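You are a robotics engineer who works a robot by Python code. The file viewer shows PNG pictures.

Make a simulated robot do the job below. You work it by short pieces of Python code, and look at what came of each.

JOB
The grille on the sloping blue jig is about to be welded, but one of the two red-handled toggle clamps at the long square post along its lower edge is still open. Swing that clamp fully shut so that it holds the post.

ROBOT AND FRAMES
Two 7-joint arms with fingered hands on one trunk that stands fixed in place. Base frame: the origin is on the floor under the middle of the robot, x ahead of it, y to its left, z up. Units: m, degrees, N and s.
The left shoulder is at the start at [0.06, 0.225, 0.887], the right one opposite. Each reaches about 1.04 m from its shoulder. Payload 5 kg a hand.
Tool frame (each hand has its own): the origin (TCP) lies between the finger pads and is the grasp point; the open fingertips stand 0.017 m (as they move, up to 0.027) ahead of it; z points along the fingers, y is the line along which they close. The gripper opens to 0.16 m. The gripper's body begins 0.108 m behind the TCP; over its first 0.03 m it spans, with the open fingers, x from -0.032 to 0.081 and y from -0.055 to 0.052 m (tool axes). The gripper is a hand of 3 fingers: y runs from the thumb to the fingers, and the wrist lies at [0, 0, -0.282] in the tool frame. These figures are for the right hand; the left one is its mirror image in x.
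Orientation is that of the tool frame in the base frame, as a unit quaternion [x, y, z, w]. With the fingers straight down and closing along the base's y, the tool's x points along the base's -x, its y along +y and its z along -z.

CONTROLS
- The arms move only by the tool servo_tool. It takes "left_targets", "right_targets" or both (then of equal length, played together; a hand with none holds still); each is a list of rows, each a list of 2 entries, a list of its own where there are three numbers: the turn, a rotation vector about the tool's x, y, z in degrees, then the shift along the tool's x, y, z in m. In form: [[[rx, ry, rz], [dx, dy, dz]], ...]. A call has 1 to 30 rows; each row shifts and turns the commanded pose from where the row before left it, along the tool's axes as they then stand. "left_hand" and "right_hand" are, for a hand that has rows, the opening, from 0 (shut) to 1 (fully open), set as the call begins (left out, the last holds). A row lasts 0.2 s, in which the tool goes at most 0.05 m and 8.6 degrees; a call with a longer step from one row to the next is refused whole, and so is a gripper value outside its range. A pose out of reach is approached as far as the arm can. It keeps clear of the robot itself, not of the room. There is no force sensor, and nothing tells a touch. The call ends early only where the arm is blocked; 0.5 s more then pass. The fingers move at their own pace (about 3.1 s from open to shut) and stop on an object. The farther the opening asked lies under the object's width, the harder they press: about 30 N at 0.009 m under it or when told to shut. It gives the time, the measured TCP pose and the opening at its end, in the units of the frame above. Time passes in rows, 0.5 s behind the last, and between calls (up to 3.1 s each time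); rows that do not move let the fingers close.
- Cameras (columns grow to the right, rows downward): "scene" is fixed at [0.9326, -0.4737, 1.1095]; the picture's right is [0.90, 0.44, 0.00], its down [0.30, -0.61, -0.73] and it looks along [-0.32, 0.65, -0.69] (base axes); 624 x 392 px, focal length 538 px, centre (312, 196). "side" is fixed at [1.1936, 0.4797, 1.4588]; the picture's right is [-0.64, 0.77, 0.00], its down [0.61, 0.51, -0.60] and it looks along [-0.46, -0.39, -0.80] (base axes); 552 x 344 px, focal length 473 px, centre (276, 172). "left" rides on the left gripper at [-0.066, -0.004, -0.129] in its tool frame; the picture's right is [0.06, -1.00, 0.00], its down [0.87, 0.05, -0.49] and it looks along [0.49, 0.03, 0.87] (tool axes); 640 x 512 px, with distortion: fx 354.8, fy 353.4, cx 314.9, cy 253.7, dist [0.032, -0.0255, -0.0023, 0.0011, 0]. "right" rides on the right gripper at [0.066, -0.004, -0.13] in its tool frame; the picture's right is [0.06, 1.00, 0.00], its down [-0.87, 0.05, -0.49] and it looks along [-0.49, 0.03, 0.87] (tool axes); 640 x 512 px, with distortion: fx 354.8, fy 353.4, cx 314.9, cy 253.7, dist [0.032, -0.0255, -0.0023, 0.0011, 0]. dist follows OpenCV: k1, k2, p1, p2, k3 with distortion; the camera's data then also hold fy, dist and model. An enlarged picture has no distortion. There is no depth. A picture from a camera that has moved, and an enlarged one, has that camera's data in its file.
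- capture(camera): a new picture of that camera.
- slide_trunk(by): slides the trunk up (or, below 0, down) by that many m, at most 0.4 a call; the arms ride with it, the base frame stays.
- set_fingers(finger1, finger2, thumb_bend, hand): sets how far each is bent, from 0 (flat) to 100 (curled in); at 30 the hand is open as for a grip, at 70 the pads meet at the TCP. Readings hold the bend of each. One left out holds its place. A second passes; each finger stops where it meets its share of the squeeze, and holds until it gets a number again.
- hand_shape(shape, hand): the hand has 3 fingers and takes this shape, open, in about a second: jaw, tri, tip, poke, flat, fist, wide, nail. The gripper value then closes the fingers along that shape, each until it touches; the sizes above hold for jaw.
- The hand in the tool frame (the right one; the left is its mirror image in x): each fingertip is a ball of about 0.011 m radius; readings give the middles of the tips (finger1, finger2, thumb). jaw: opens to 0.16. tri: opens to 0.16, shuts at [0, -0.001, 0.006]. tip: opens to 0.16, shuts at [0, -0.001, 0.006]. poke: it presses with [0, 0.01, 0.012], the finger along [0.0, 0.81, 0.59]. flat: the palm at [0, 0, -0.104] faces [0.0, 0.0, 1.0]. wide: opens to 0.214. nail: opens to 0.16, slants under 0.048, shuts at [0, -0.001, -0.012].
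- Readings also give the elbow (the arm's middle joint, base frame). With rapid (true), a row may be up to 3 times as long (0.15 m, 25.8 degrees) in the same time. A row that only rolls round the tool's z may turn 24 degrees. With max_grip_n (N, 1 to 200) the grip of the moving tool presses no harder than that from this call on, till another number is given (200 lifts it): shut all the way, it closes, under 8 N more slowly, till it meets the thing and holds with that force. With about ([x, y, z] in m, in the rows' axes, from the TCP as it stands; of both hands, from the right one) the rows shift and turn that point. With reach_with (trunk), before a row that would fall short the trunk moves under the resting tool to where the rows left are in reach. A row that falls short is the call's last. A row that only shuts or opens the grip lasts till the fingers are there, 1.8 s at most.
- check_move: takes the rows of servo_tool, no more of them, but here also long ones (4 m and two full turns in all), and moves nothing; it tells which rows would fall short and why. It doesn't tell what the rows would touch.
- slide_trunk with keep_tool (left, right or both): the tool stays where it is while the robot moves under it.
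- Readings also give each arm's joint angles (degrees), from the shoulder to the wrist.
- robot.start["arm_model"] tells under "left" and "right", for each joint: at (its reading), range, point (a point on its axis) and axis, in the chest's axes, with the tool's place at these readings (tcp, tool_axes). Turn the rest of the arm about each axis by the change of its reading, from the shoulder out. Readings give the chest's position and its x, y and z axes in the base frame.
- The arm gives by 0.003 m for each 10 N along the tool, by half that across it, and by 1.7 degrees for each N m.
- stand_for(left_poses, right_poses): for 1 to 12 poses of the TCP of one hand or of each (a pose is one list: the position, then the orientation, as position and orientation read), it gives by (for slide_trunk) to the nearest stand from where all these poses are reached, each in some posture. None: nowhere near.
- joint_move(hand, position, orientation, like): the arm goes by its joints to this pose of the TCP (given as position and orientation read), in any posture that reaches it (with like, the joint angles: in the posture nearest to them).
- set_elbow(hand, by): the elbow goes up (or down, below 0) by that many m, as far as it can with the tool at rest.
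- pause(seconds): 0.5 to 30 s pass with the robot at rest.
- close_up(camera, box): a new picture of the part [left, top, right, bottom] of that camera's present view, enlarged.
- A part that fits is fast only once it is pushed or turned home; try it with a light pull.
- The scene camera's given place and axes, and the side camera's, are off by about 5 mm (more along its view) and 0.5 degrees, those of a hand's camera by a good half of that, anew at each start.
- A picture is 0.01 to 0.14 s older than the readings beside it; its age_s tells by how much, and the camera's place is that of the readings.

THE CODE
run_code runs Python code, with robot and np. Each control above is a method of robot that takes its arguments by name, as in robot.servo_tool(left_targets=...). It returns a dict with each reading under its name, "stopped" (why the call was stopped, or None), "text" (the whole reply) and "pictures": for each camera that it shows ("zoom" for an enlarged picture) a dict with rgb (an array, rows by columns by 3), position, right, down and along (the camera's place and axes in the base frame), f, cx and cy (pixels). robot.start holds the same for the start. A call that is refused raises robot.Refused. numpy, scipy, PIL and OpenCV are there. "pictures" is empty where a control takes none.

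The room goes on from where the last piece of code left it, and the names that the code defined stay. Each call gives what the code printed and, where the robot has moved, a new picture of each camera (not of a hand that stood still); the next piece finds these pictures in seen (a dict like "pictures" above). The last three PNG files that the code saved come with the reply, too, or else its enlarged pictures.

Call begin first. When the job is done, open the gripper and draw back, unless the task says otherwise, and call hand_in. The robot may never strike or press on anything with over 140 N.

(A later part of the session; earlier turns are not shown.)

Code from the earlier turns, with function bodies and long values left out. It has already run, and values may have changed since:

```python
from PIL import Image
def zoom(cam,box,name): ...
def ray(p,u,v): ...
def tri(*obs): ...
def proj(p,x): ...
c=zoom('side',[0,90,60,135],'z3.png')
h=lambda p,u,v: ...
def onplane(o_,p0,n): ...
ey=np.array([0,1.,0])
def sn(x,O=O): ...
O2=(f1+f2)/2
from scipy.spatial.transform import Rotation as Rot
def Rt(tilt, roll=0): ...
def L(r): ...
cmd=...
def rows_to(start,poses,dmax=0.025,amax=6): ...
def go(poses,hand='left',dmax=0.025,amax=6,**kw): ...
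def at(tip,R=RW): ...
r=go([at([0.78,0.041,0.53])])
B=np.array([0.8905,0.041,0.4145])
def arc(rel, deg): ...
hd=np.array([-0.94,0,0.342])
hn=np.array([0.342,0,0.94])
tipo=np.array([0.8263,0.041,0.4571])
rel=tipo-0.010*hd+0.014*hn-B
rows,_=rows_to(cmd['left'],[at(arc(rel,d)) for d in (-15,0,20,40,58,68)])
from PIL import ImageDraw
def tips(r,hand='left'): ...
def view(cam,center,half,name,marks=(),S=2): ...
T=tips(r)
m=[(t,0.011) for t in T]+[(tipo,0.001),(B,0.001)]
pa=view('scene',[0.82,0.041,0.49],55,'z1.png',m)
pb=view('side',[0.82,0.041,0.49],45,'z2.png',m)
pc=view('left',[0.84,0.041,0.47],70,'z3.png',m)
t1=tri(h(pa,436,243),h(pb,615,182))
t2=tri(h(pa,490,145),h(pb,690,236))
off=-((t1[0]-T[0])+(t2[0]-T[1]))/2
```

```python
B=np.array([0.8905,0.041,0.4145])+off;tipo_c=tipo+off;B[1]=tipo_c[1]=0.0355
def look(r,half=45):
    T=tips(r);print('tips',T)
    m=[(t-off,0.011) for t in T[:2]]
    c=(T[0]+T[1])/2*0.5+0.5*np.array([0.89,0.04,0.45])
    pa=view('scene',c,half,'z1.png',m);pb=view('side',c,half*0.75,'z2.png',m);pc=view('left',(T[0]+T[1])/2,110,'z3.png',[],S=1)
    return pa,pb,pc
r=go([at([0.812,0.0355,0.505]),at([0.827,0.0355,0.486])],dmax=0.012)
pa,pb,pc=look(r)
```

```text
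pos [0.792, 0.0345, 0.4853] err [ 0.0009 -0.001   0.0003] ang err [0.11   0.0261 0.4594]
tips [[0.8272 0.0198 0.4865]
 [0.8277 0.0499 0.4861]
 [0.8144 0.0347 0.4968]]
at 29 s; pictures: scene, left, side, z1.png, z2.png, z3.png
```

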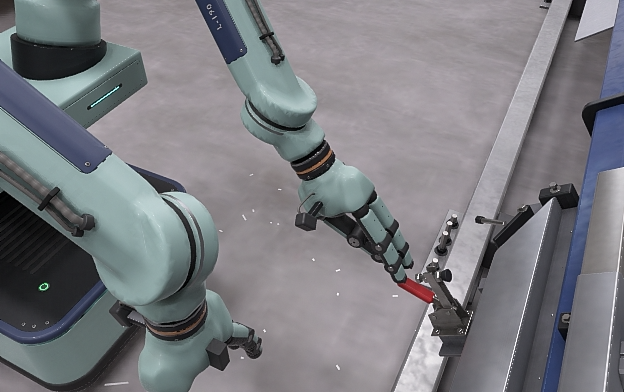

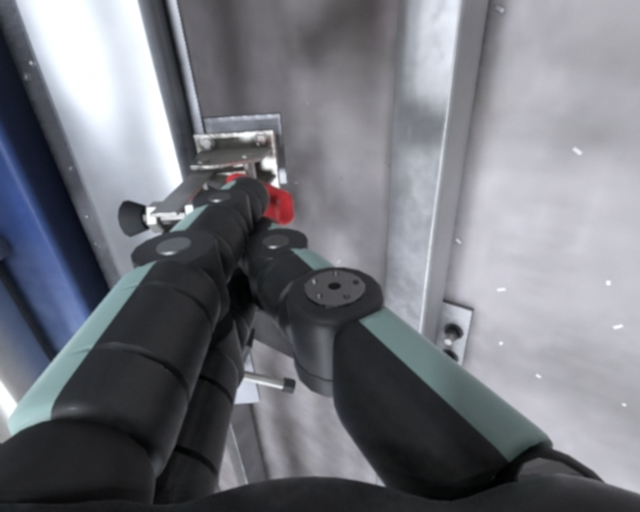

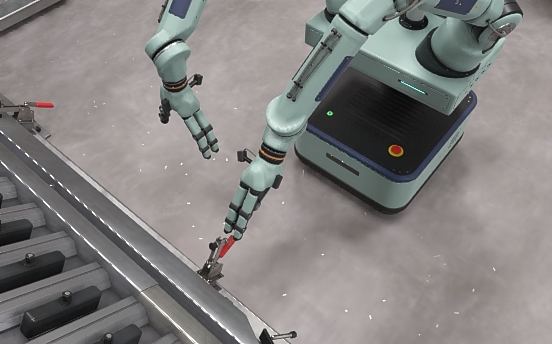

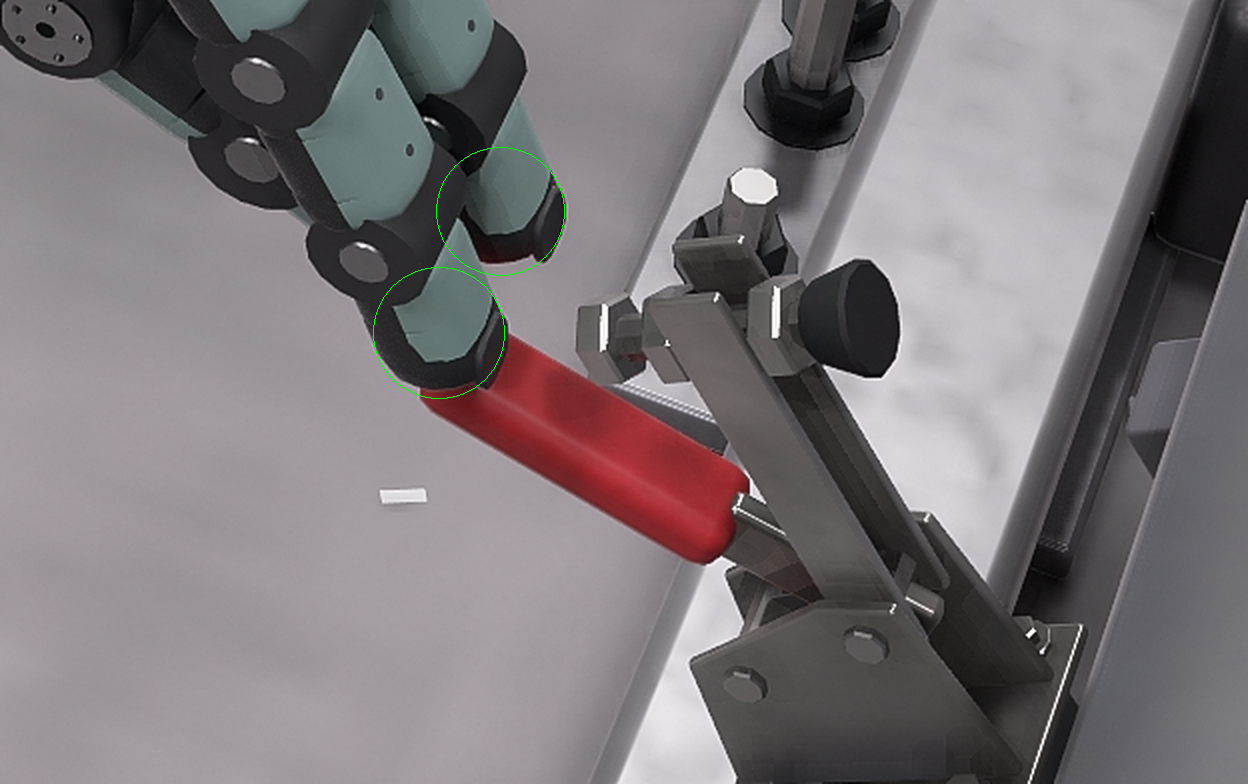

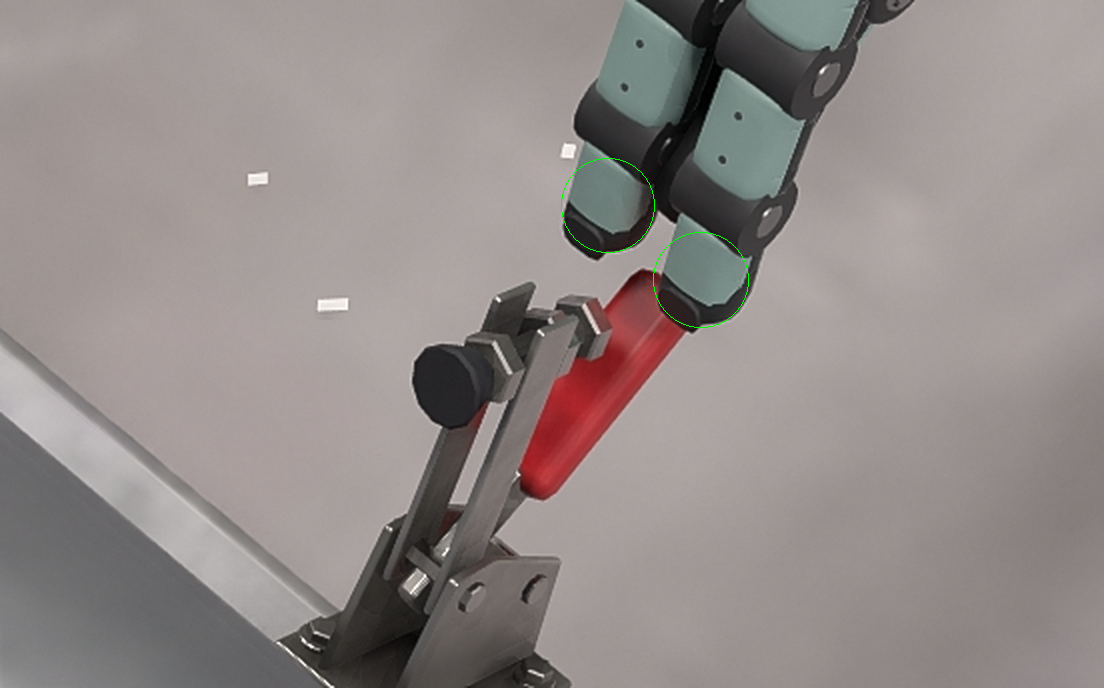

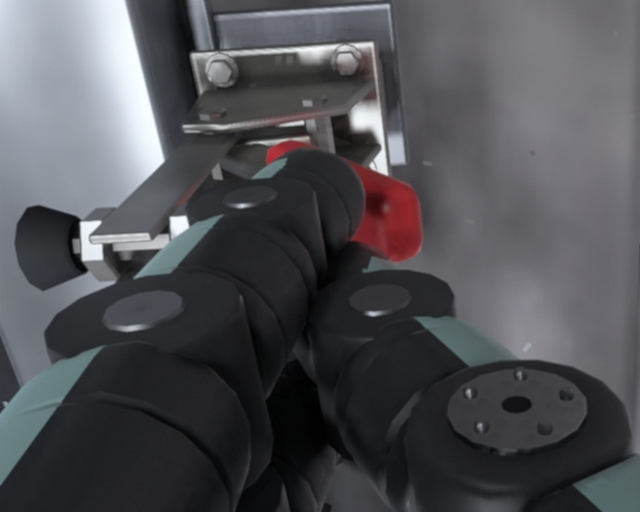

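```python
def P(deg,inw): return arc(tipo_c-inw*hd+0.013*hn-B,deg)
path=[P(-4,0.004),P(0,0.004),P(5,0.005),P(10,0.007),P(15,0.009),P(20,0.011)]
print(np.array(path))
r=go([at(p) for p in path],dmax=0.004);L(r)
pa,pb,pc=look(r)
```

```text
[[0.8377 0.0355 0.4769]
 [0.8339 0.0355 0.4731]
 [0.8304 0.0355 0.4678]
 [0.8284 0.0355 0.4621]
 [0.8269 0.0355 0.4564]
 [0.826  0.0355 0.4507]]
pos [0.7904, 0.0358, 0.4503] err [0.0004 0.0003 0.0005] ang err [ 0.0286 -0.1528  0.1789]
{'left_position': [0.7904, 0.0358, 0.4503], 'left_orientation': [0.673, 0.675, 0.214, 0.213], 'left_width': 0.0002, 'left_shape': 'flat', 'left_bend': [55.0, 55.0, 19.0], 'left_fingertips': [[-0.0153, 0.0306, 0.0201], [0.0151, 0.0315, 0.0207], [0.0, 0.025, 0.0034]], 'left_joint angles': [-31.1, 67.3, -25.3, 86.2, -73.1, 9.1, 86.8], "left joints allow a turn about the tool's z of": [260.0, -220.0]} None
tips [[0.827  0.0206 0.4515]
 [0.828  0.051  0.4515]
 [0.8128 0.0359 0.4619]]
at 32 s; pictures: scene, left, side, z1.png, z2.png, z3.png
```

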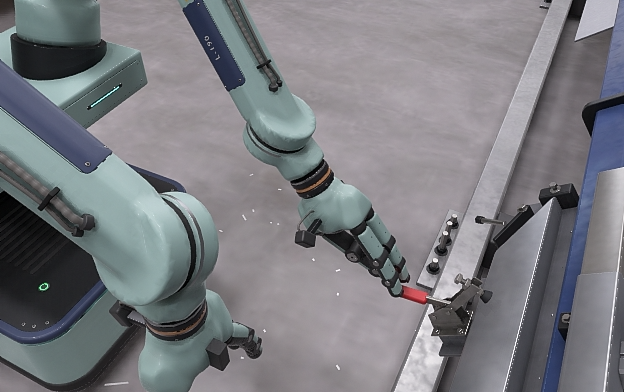

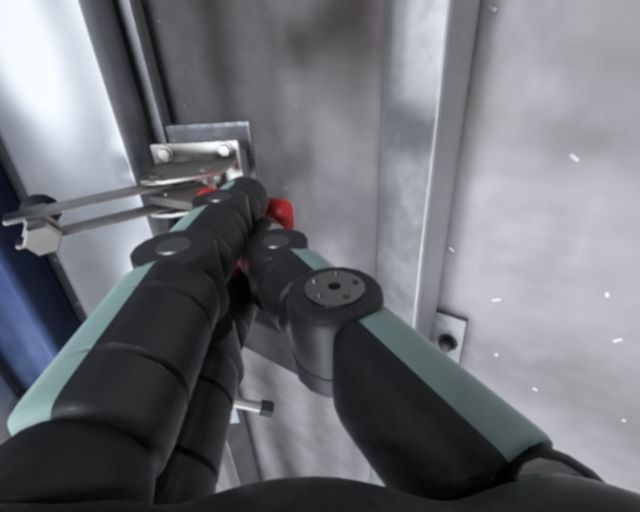

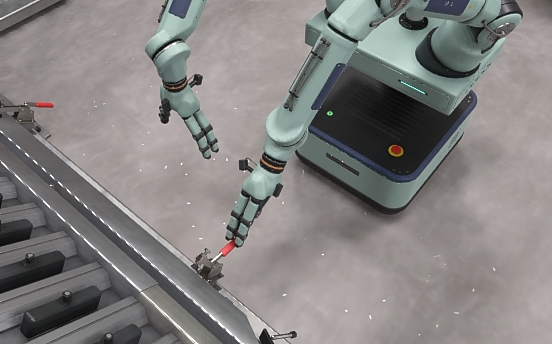

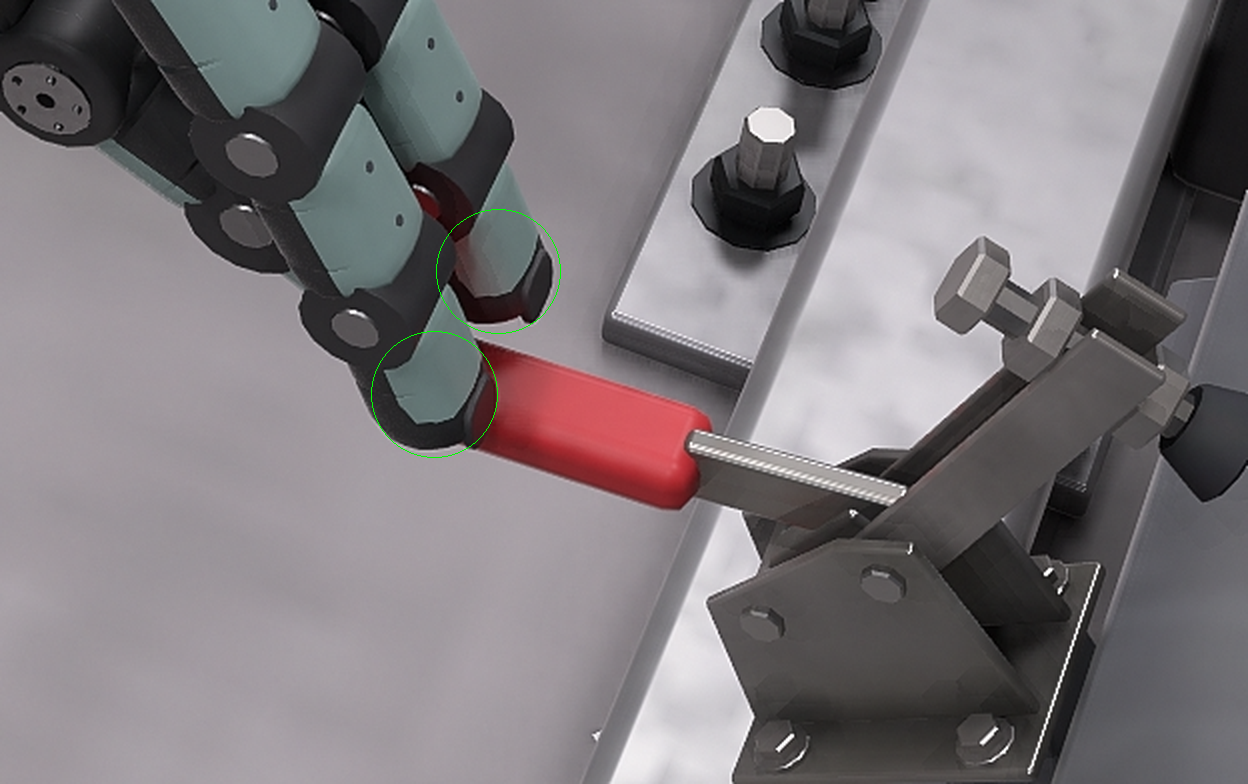

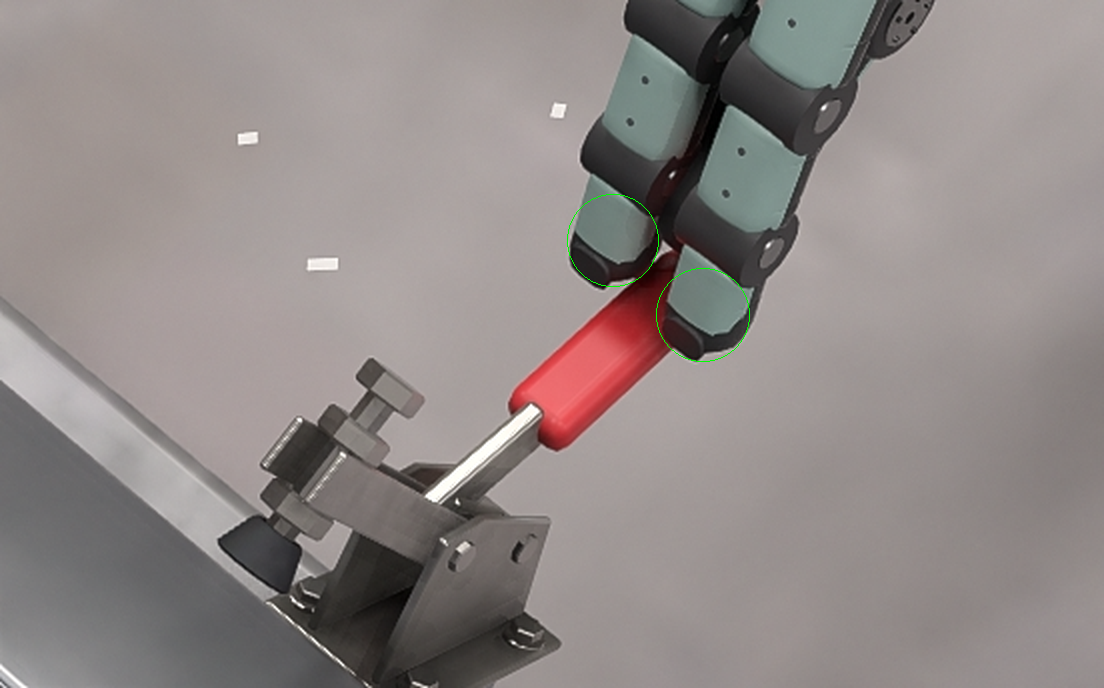

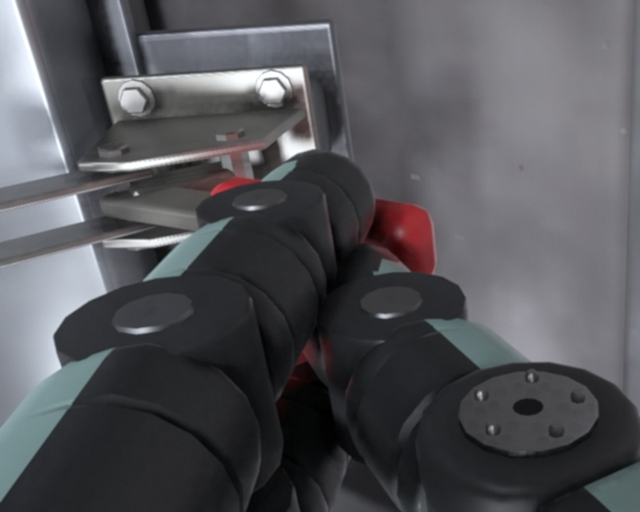

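```python
Y=[0,0.0412,0]
def pl(p,u,v,dy=0): return onplane(h(p,u,v),np.array(Y)+[0,dy,0],ey)+off
q1=tri(h(pa,692,437),h(pb,533,407));print(q1[0]+off,q1[1])
q2=pl(pa,903,490);q3=pl(pb,432,496);print(q2,q3)
d=q1[0]+off-q2;print('angle',np.degrees(np.arctan2(d[2],-d[0])))
print('pad',tri(h(pa,1195,440),h(pb,262,550))[0]+off)
# shut reference (top edge of steel at red start, front corner)
for uv in [(560,197),(385,182)]:
    x=onplane(h(c,*uv),O2,ey);print(x+off)
```

```text
[0.8698 0.035  0.4471] [0.0004, 0.0004]
[0.9056 0.0352 0.454 ] [0.9035 0.0352 0.4524]
angle -10.842803664265906
pad [0.9477 0.0339 0.4942]
[ 0.8593 -0.7672  0.4306]
[ 0.8871 -0.7672  0.4558]
at 32 s; pictures: none, as the robot has not moved
```

```python
path=[P(d,0.011) for d in (26,32,37,42)]
print(np.array(path))
r=go([at(p) for p in path],dmax=0.004);L(r)
def look(r,half=48):
    T=tips(r);print('tips',T)
    c=np.array([0.89,0.04,0.44])
    pa=view('scene',c,half,'z1.png');pb=view('side',c,half*0.75,'z2.png');pc=view('left',(T[0]+T[1])/2,110,'z3.png',[],S=1)
    return pa,pb,pc
pa,pb,pc=look(r)
```

```text
[[0.8231 0.0355 0.4439]
 [0.8209 0.0355 0.4368]
 [0.8197 0.0355 0.4307]
 [0.819  0.0355 0.4245]]
pos [0.7838, 0.0355, 0.4242] err [0.0008 0.     0.0006] ang err [ 0.0042 -0.1284  0.2561]
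{'left_position': [0.7838, 0.0355, 0.4242], 'left_orientation': [0.673, 0.676, 0.214, 0.213], 'left_width': 0.0002, 'left_shape': 'flat', 'left_bend': [55.0, 55.0, 19.0], 'left_fingertips': [[-0.0153, 0.0306, 0.0201], [0.0151, 0.0315, 0.0207], [0.0, 0.025, 0.0034]], 'left_joint angles': [-36.0, 72.5, -33.8, 86.7, -71.0, 1.1, 95.6], "left joints allow a turn about the tool's z of": [360.0, -310.0]} None
tips [[0.8205 0.0204 0.4254]
 [0.8214 0.0508 0.4254]
 [0.8062 0.0356 0.4358]]
at 34 s; pictures: scene, left, side, z1.png, z2.png, z3.png
```

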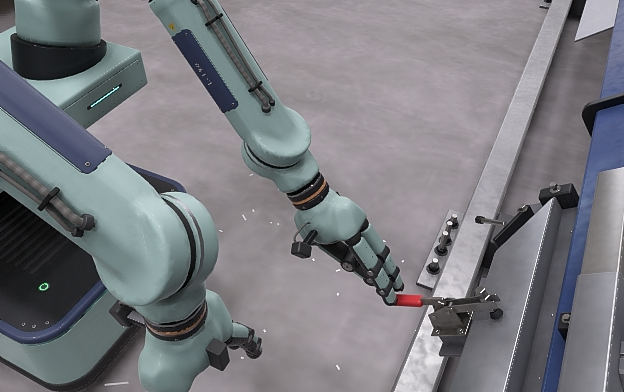

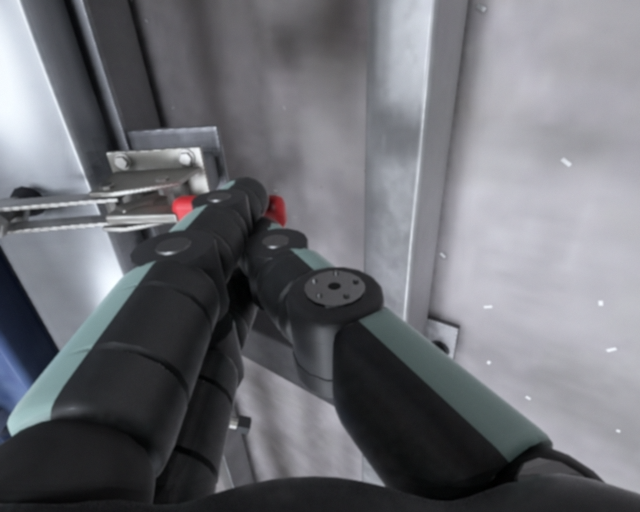

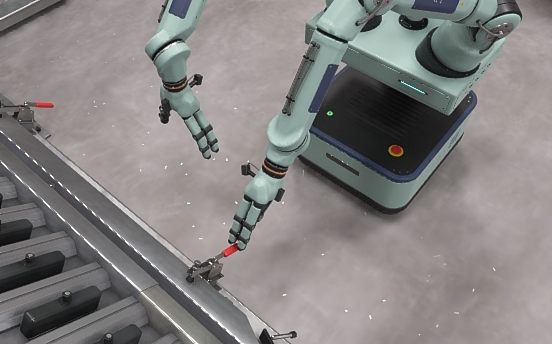

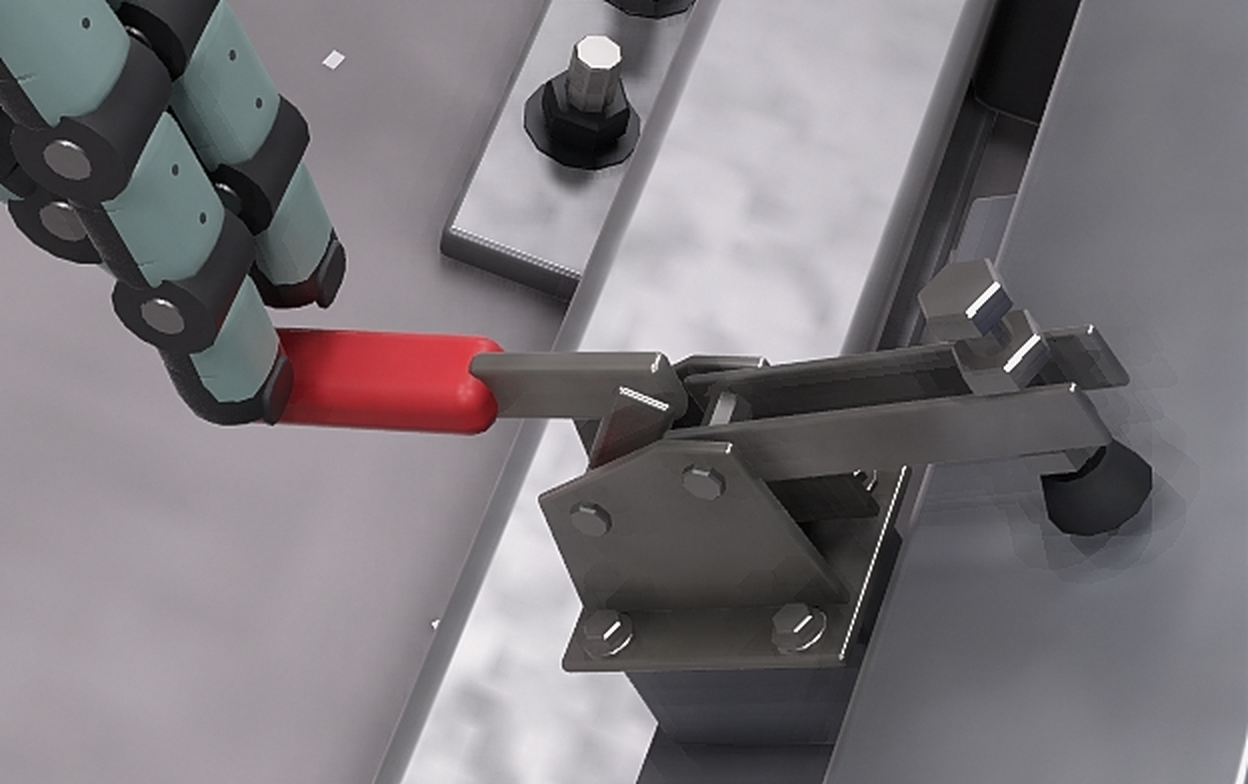

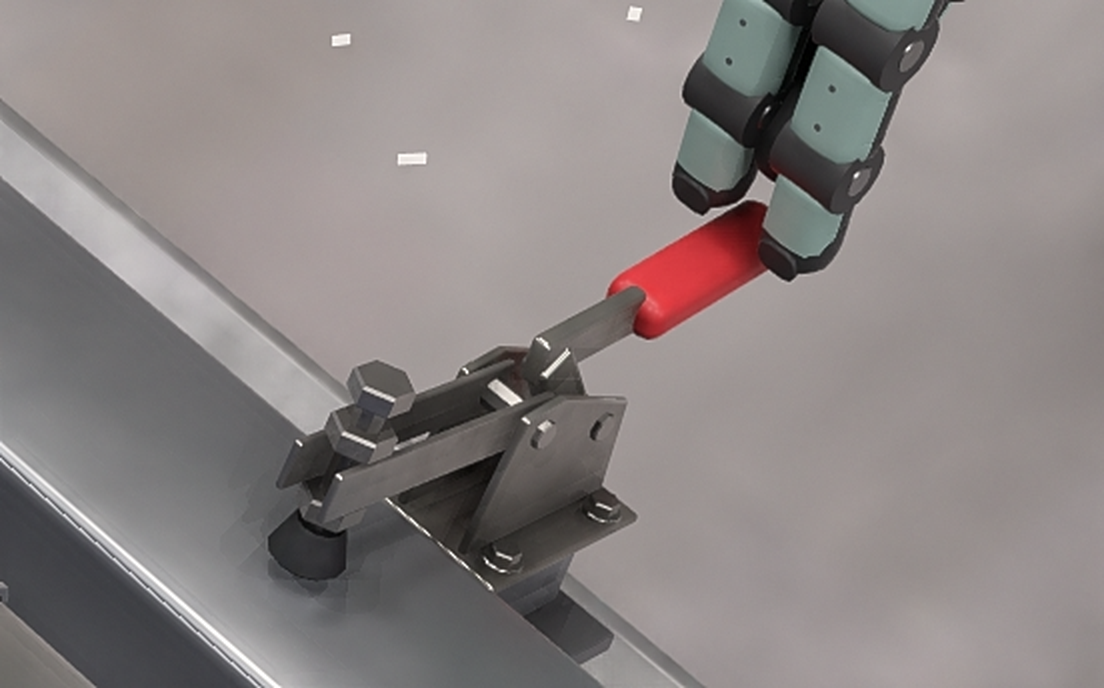

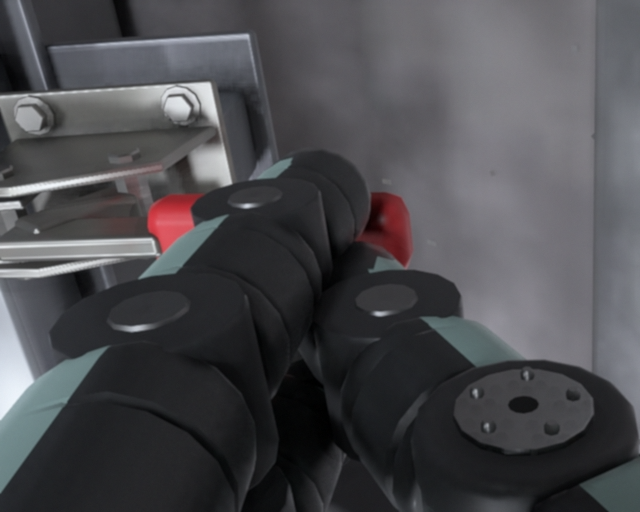

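```python
q1=tri(h(pa,476,360),h(pb,637,292))[0]+off;q2=tri(h(pa,657,357),h(pb,541,342))[0]+off
d=q1-q2;print(q1,q2,'angle',np.degrees(np.arctan2(d[2],-d[0])))
path=[P(d,0.012) for d in (46,50,54)]
print(np.array(path))
r=go([at(p) for p in path],dmax=0.003);L(r)
pa,pb,pc=look(r)
```

```text
[0.8619 0.0354 0.4369] [0.8933 0.0353 0.457 ] angle -32.62480496578518
[[0.8197 0.0355 0.42  ]
 [0.8199 0.0355 0.4151]
 [0.8203 0.0355 0.4103]]
pos [0.7846, 0.0353, 0.4144] err [ 0.0002 -0.0002  0.0051] ang err [-0.0202 -0.6653  0.3335]
{'left_position': [0.7846, 0.0353, 0.4144], 'left_orientation': [0.671, 0.675, 0.217, 0.216], 'left_width': 0.0002, 'left_shape': 'flat', 'left_bend': [56.0, 55.0, 19.0], 'left_fingertips': [[-0.0145, 0.0296, 0.0202], [0.0151, 0.0315, 0.0207], [0.0, 0.025, 0.0034]], 'left_joint angles': [-38.2, 75.7, -38.1, 86.1, -67.3, -3.0, 98.1], "left joints allow a turn about the tool's z of": [330.0, -310.0]} None
tips [[0.8205 0.021  0.4153]
 [0.8222 0.0506 0.4159]
 [0.8069 0.0354 0.4262]]
at 36 s; pictures: scene, left, side, z1.png, z2.png, z3.png
```

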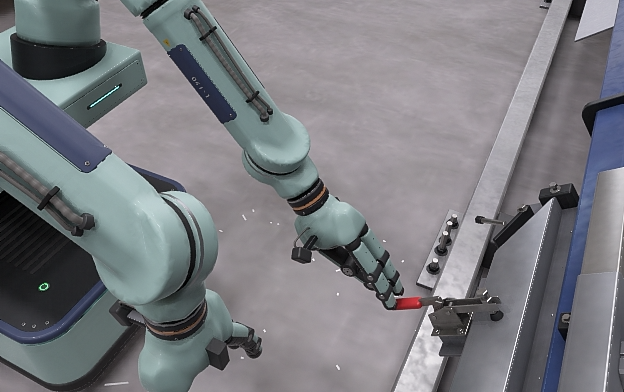

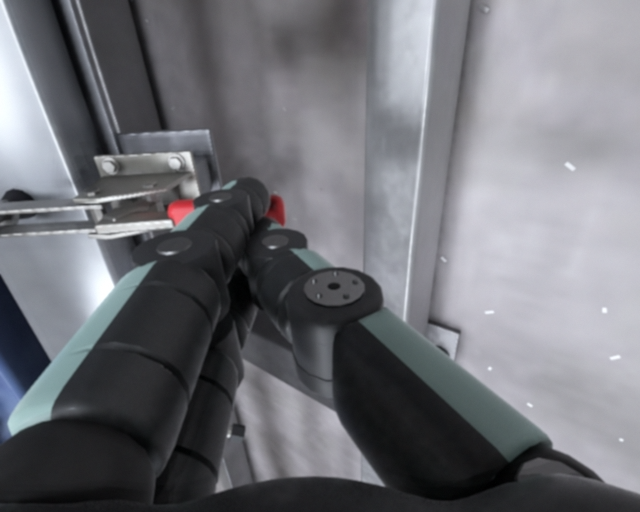

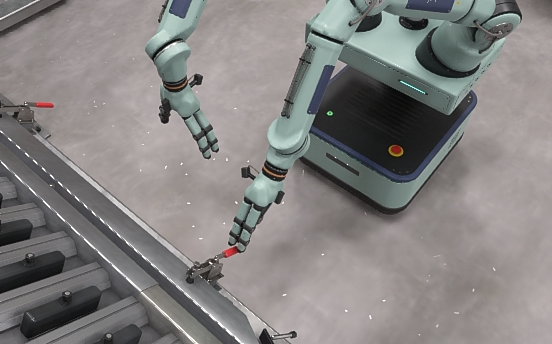

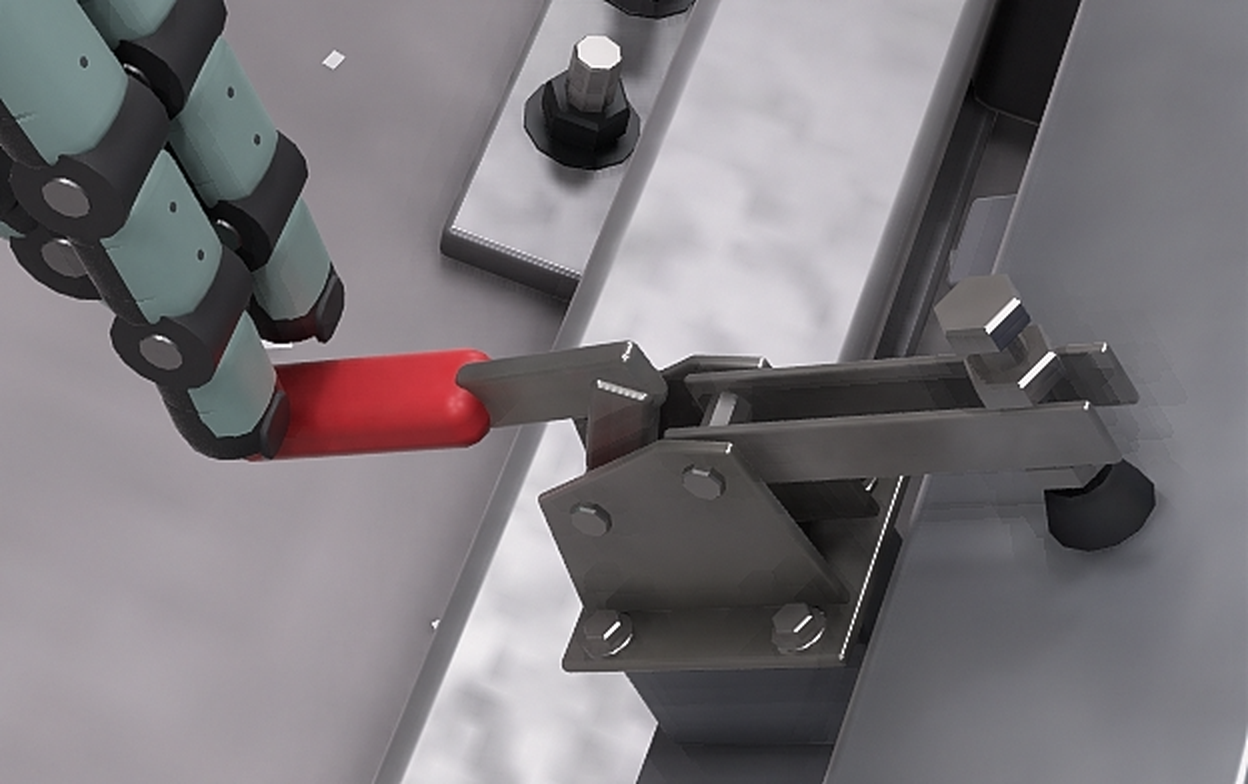

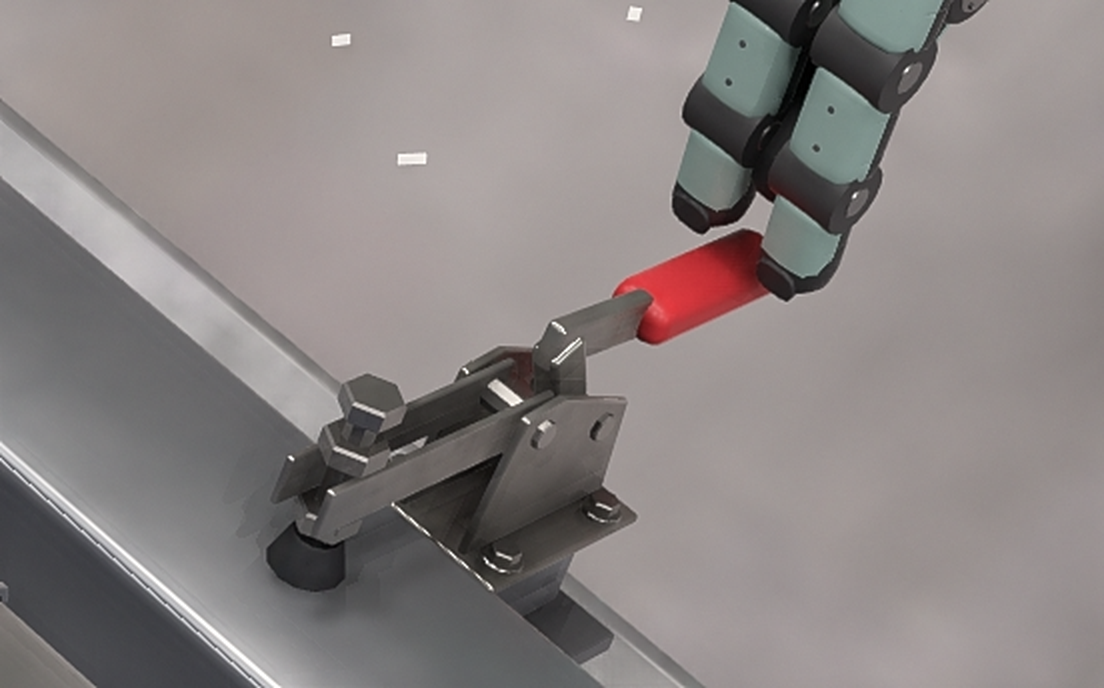

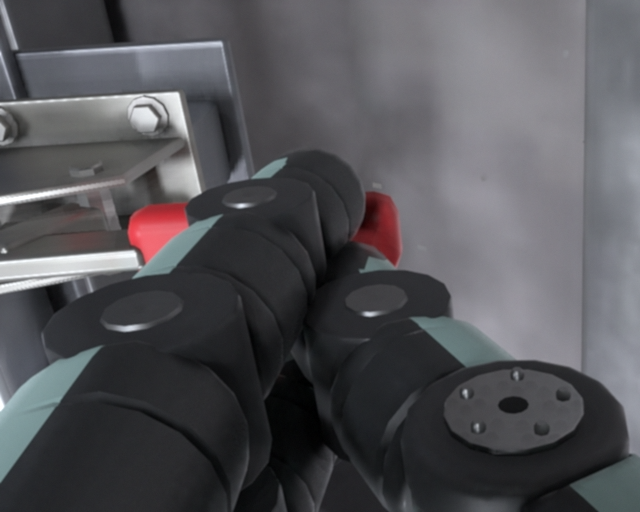

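```python
q1=tri(h(pa,463,371),h(pb,645,295))[0]+off;q2=tri(h(pa,629,345),h(pb,557,325))[0]+off
d=q1-q2;print(q1,q2,'angle',np.degrees(np.arctan2(d[2],-d[0])))
p0=P(54,0.012);push=np.array([0.45,0,-0.89])
r=go([at(p0+0.006*push)],dmax=0.002);L(r)
pa,pb,pc=look(r)
```

```text
[0.8598 0.0355 0.4322] [0.8879 0.0353 0.4575] angle -42.149420128644664
pos [0.7886, 0.0362, 0.4143] err [0.0015 0.0007 0.0104] ang err [-0.0202 -1.1779  0.3336]
{'left_position': [0.7886, 0.0362, 0.4143], 'left_orientation': [0.67, 0.674, 0.22, 0.219], 'left_width': 0.0002, 'left_shape': 'flat', 'left_bend': [56.0, 56.0, 19.0], 'left_fingertips': [[-0.0146, 0.0268, 0.02], [0.0145, 0.029, 0.0194], [0.0001, 0.023, 0.0039]], 'left_joint angles': [-38.8, 76.7, -39.5, 85.7, -66.2, -4.3, 98.7], "left joints allow a turn about the tool's z of": [330.0, -310.0]} None
tips [[0.8221 0.0218 0.414 ]
 [0.8234 0.0509 0.4158]
 [0.8095 0.0364 0.4247]]
at 37 s; pictures: scene, side, z1.png, z2.png, z3.png
```

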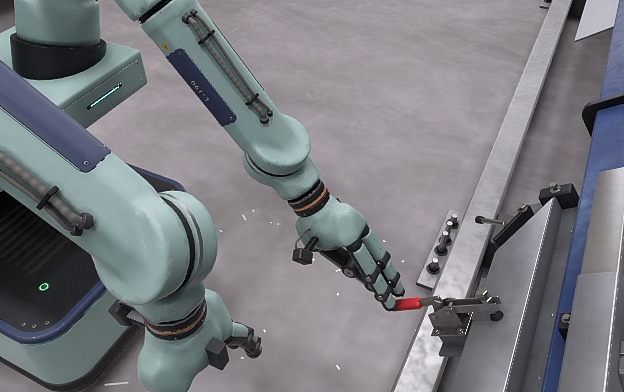

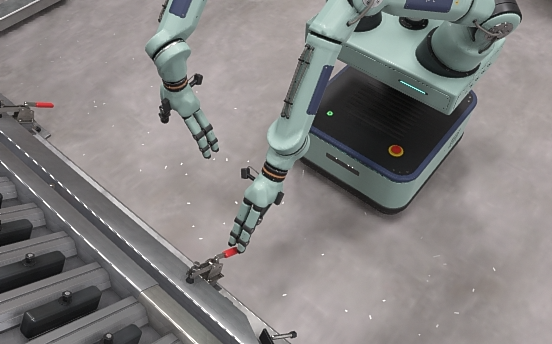

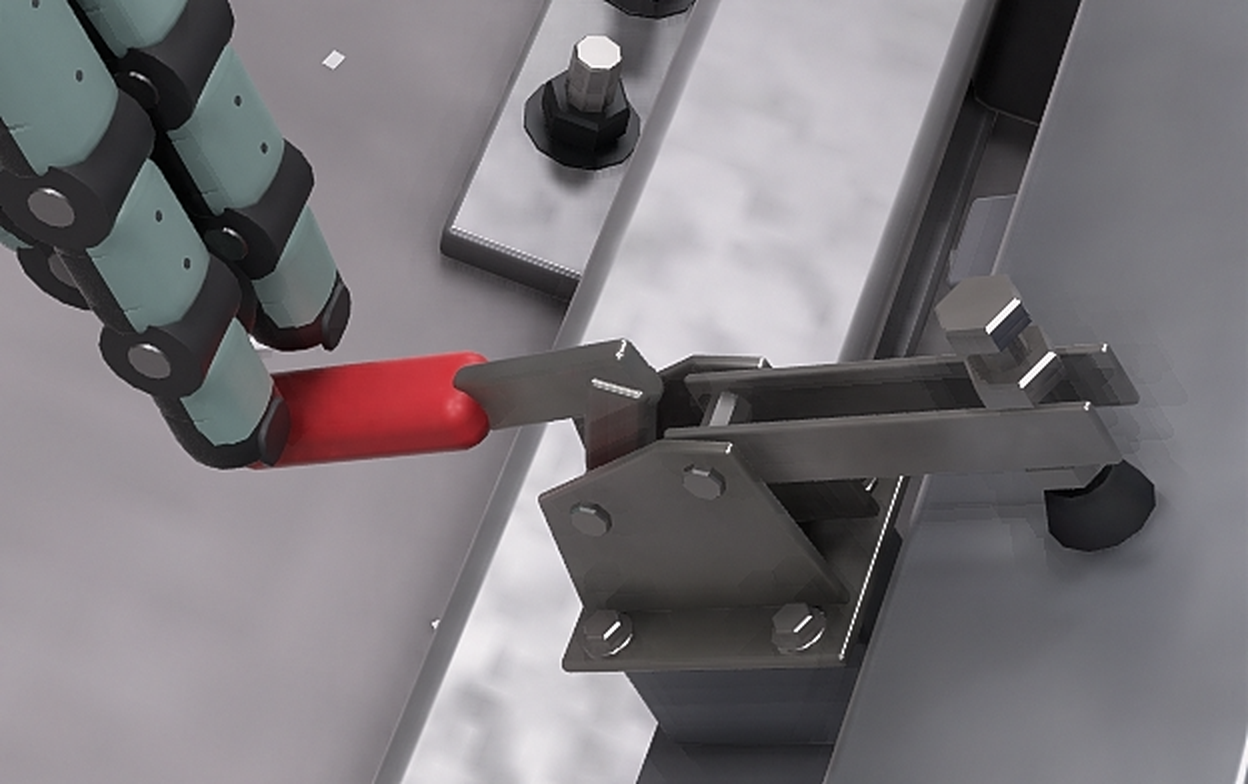

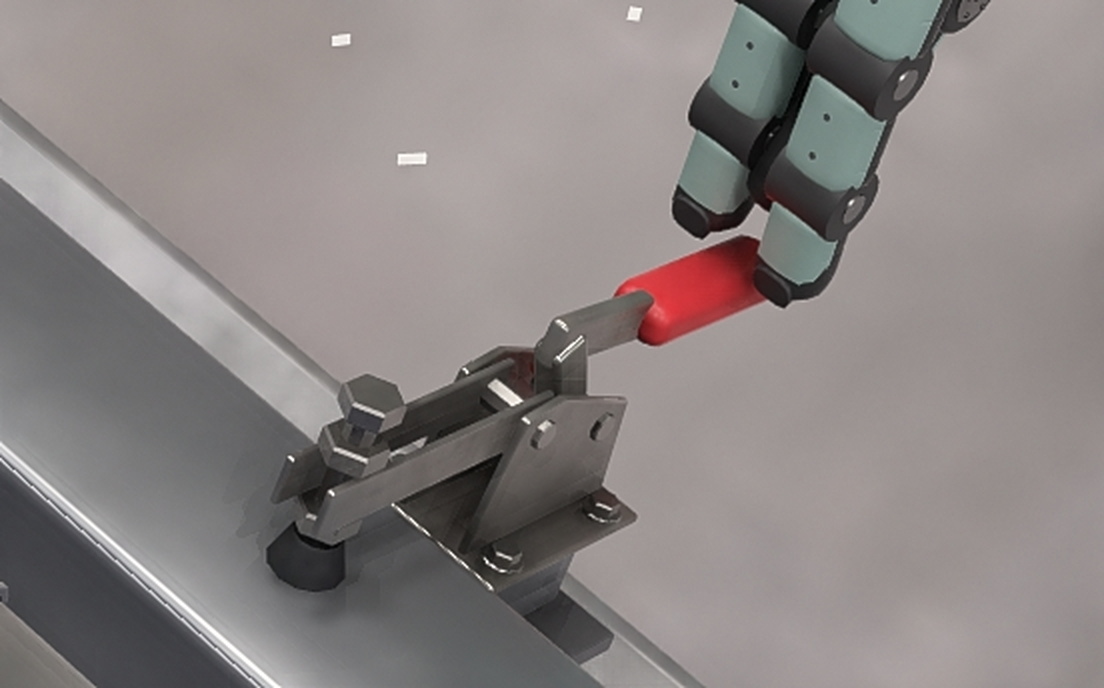

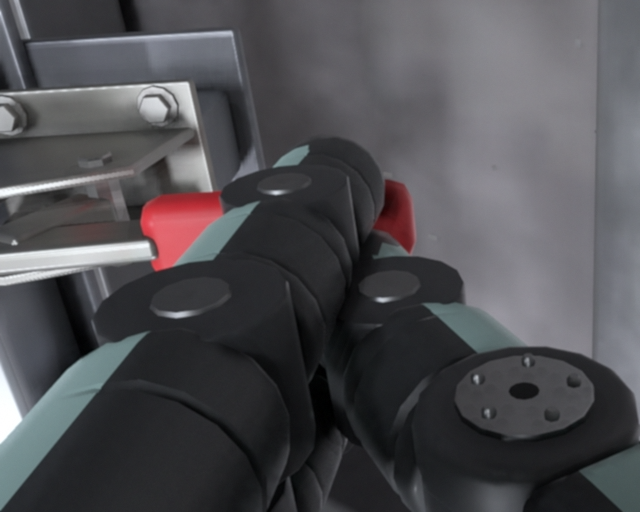

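```python
import cv2
def rect(p,y,x0=0.80,x1=1.0,z0=0.36,z1=0.52,res=0.0002):
    xs=np.arange(x0,x1,res);zs=np.arange(z1,z0,-res);X,Z=np.meshgrid(xs,zs)
    D=np.stack([X,np.full_like(X,y),Z],-1)-p['position'];zz=D@p['along']
    u=p['cx']+p['f']*(D@p['right'])/zz;v=p['cy']+p['f']*(D@p['down'])/zz
    return cv2.remap(p['rgb'],u.astype(np.float32),v.astype(np.float32),cv2.INTER_CUBIC)
def grid(im):
    im=im.copy();im[::50,:]=(im[::50,:]*0.6+np.array([0,100,0])).astype(np.uint8);im[:,::50]=(im[:,::50]*0.6+np.array([0,100,0])).astype(np.uint8);return im
pb_load=pb;pa_load=pa
up=np.array([-0.62,0,0.78])
r=go([at(p0+0.008*up),at(p0+0.03*up),at(p0+0.07*up)],dmax=0.006);L(r)
r=robot.pause(seconds=1)
pa,pb,pc=look(r)
Image.fromarray(grid(rect(c,O2[1]))).save('z3.png')
Image.fromarray(grid(rect(pb,0.0412))).save('z2.png')
```

```text
pos [0.7411, 0.0349, 0.4652] err [ 0.0001 -0.0006  0.0013] ang err [ 0.1058 -0.2301  0.2033]
{'left_position': [0.7411, 0.0349, 0.4652], 'left_orientation': [0.673, 0.675, 0.215, 0.213], 'left_width': 0.0002, 'left_shape': 'flat', 'left_bend': [54.0, 56.0, 19.0], 'left_fingertips': [[-0.0147, 0.0294, 0.0198], [0.0145, 0.029, 0.0194], [0.0008, 0.0241, 0.0036]], 'left_joint angles': [-46.5, 69.5, -43.2, 97.4, -65.7, -6.5, 99.9], "left joints allow a turn about the tool's z of": [330.0, -230.0]} None
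tips [[0.7765 0.0205 0.4655]
 [0.7758 0.0497 0.4656]
 [0.7628 0.036  0.4758]]
at 41 s; pictures: scene, left, side, z1.png, z3.png, z2.png
```

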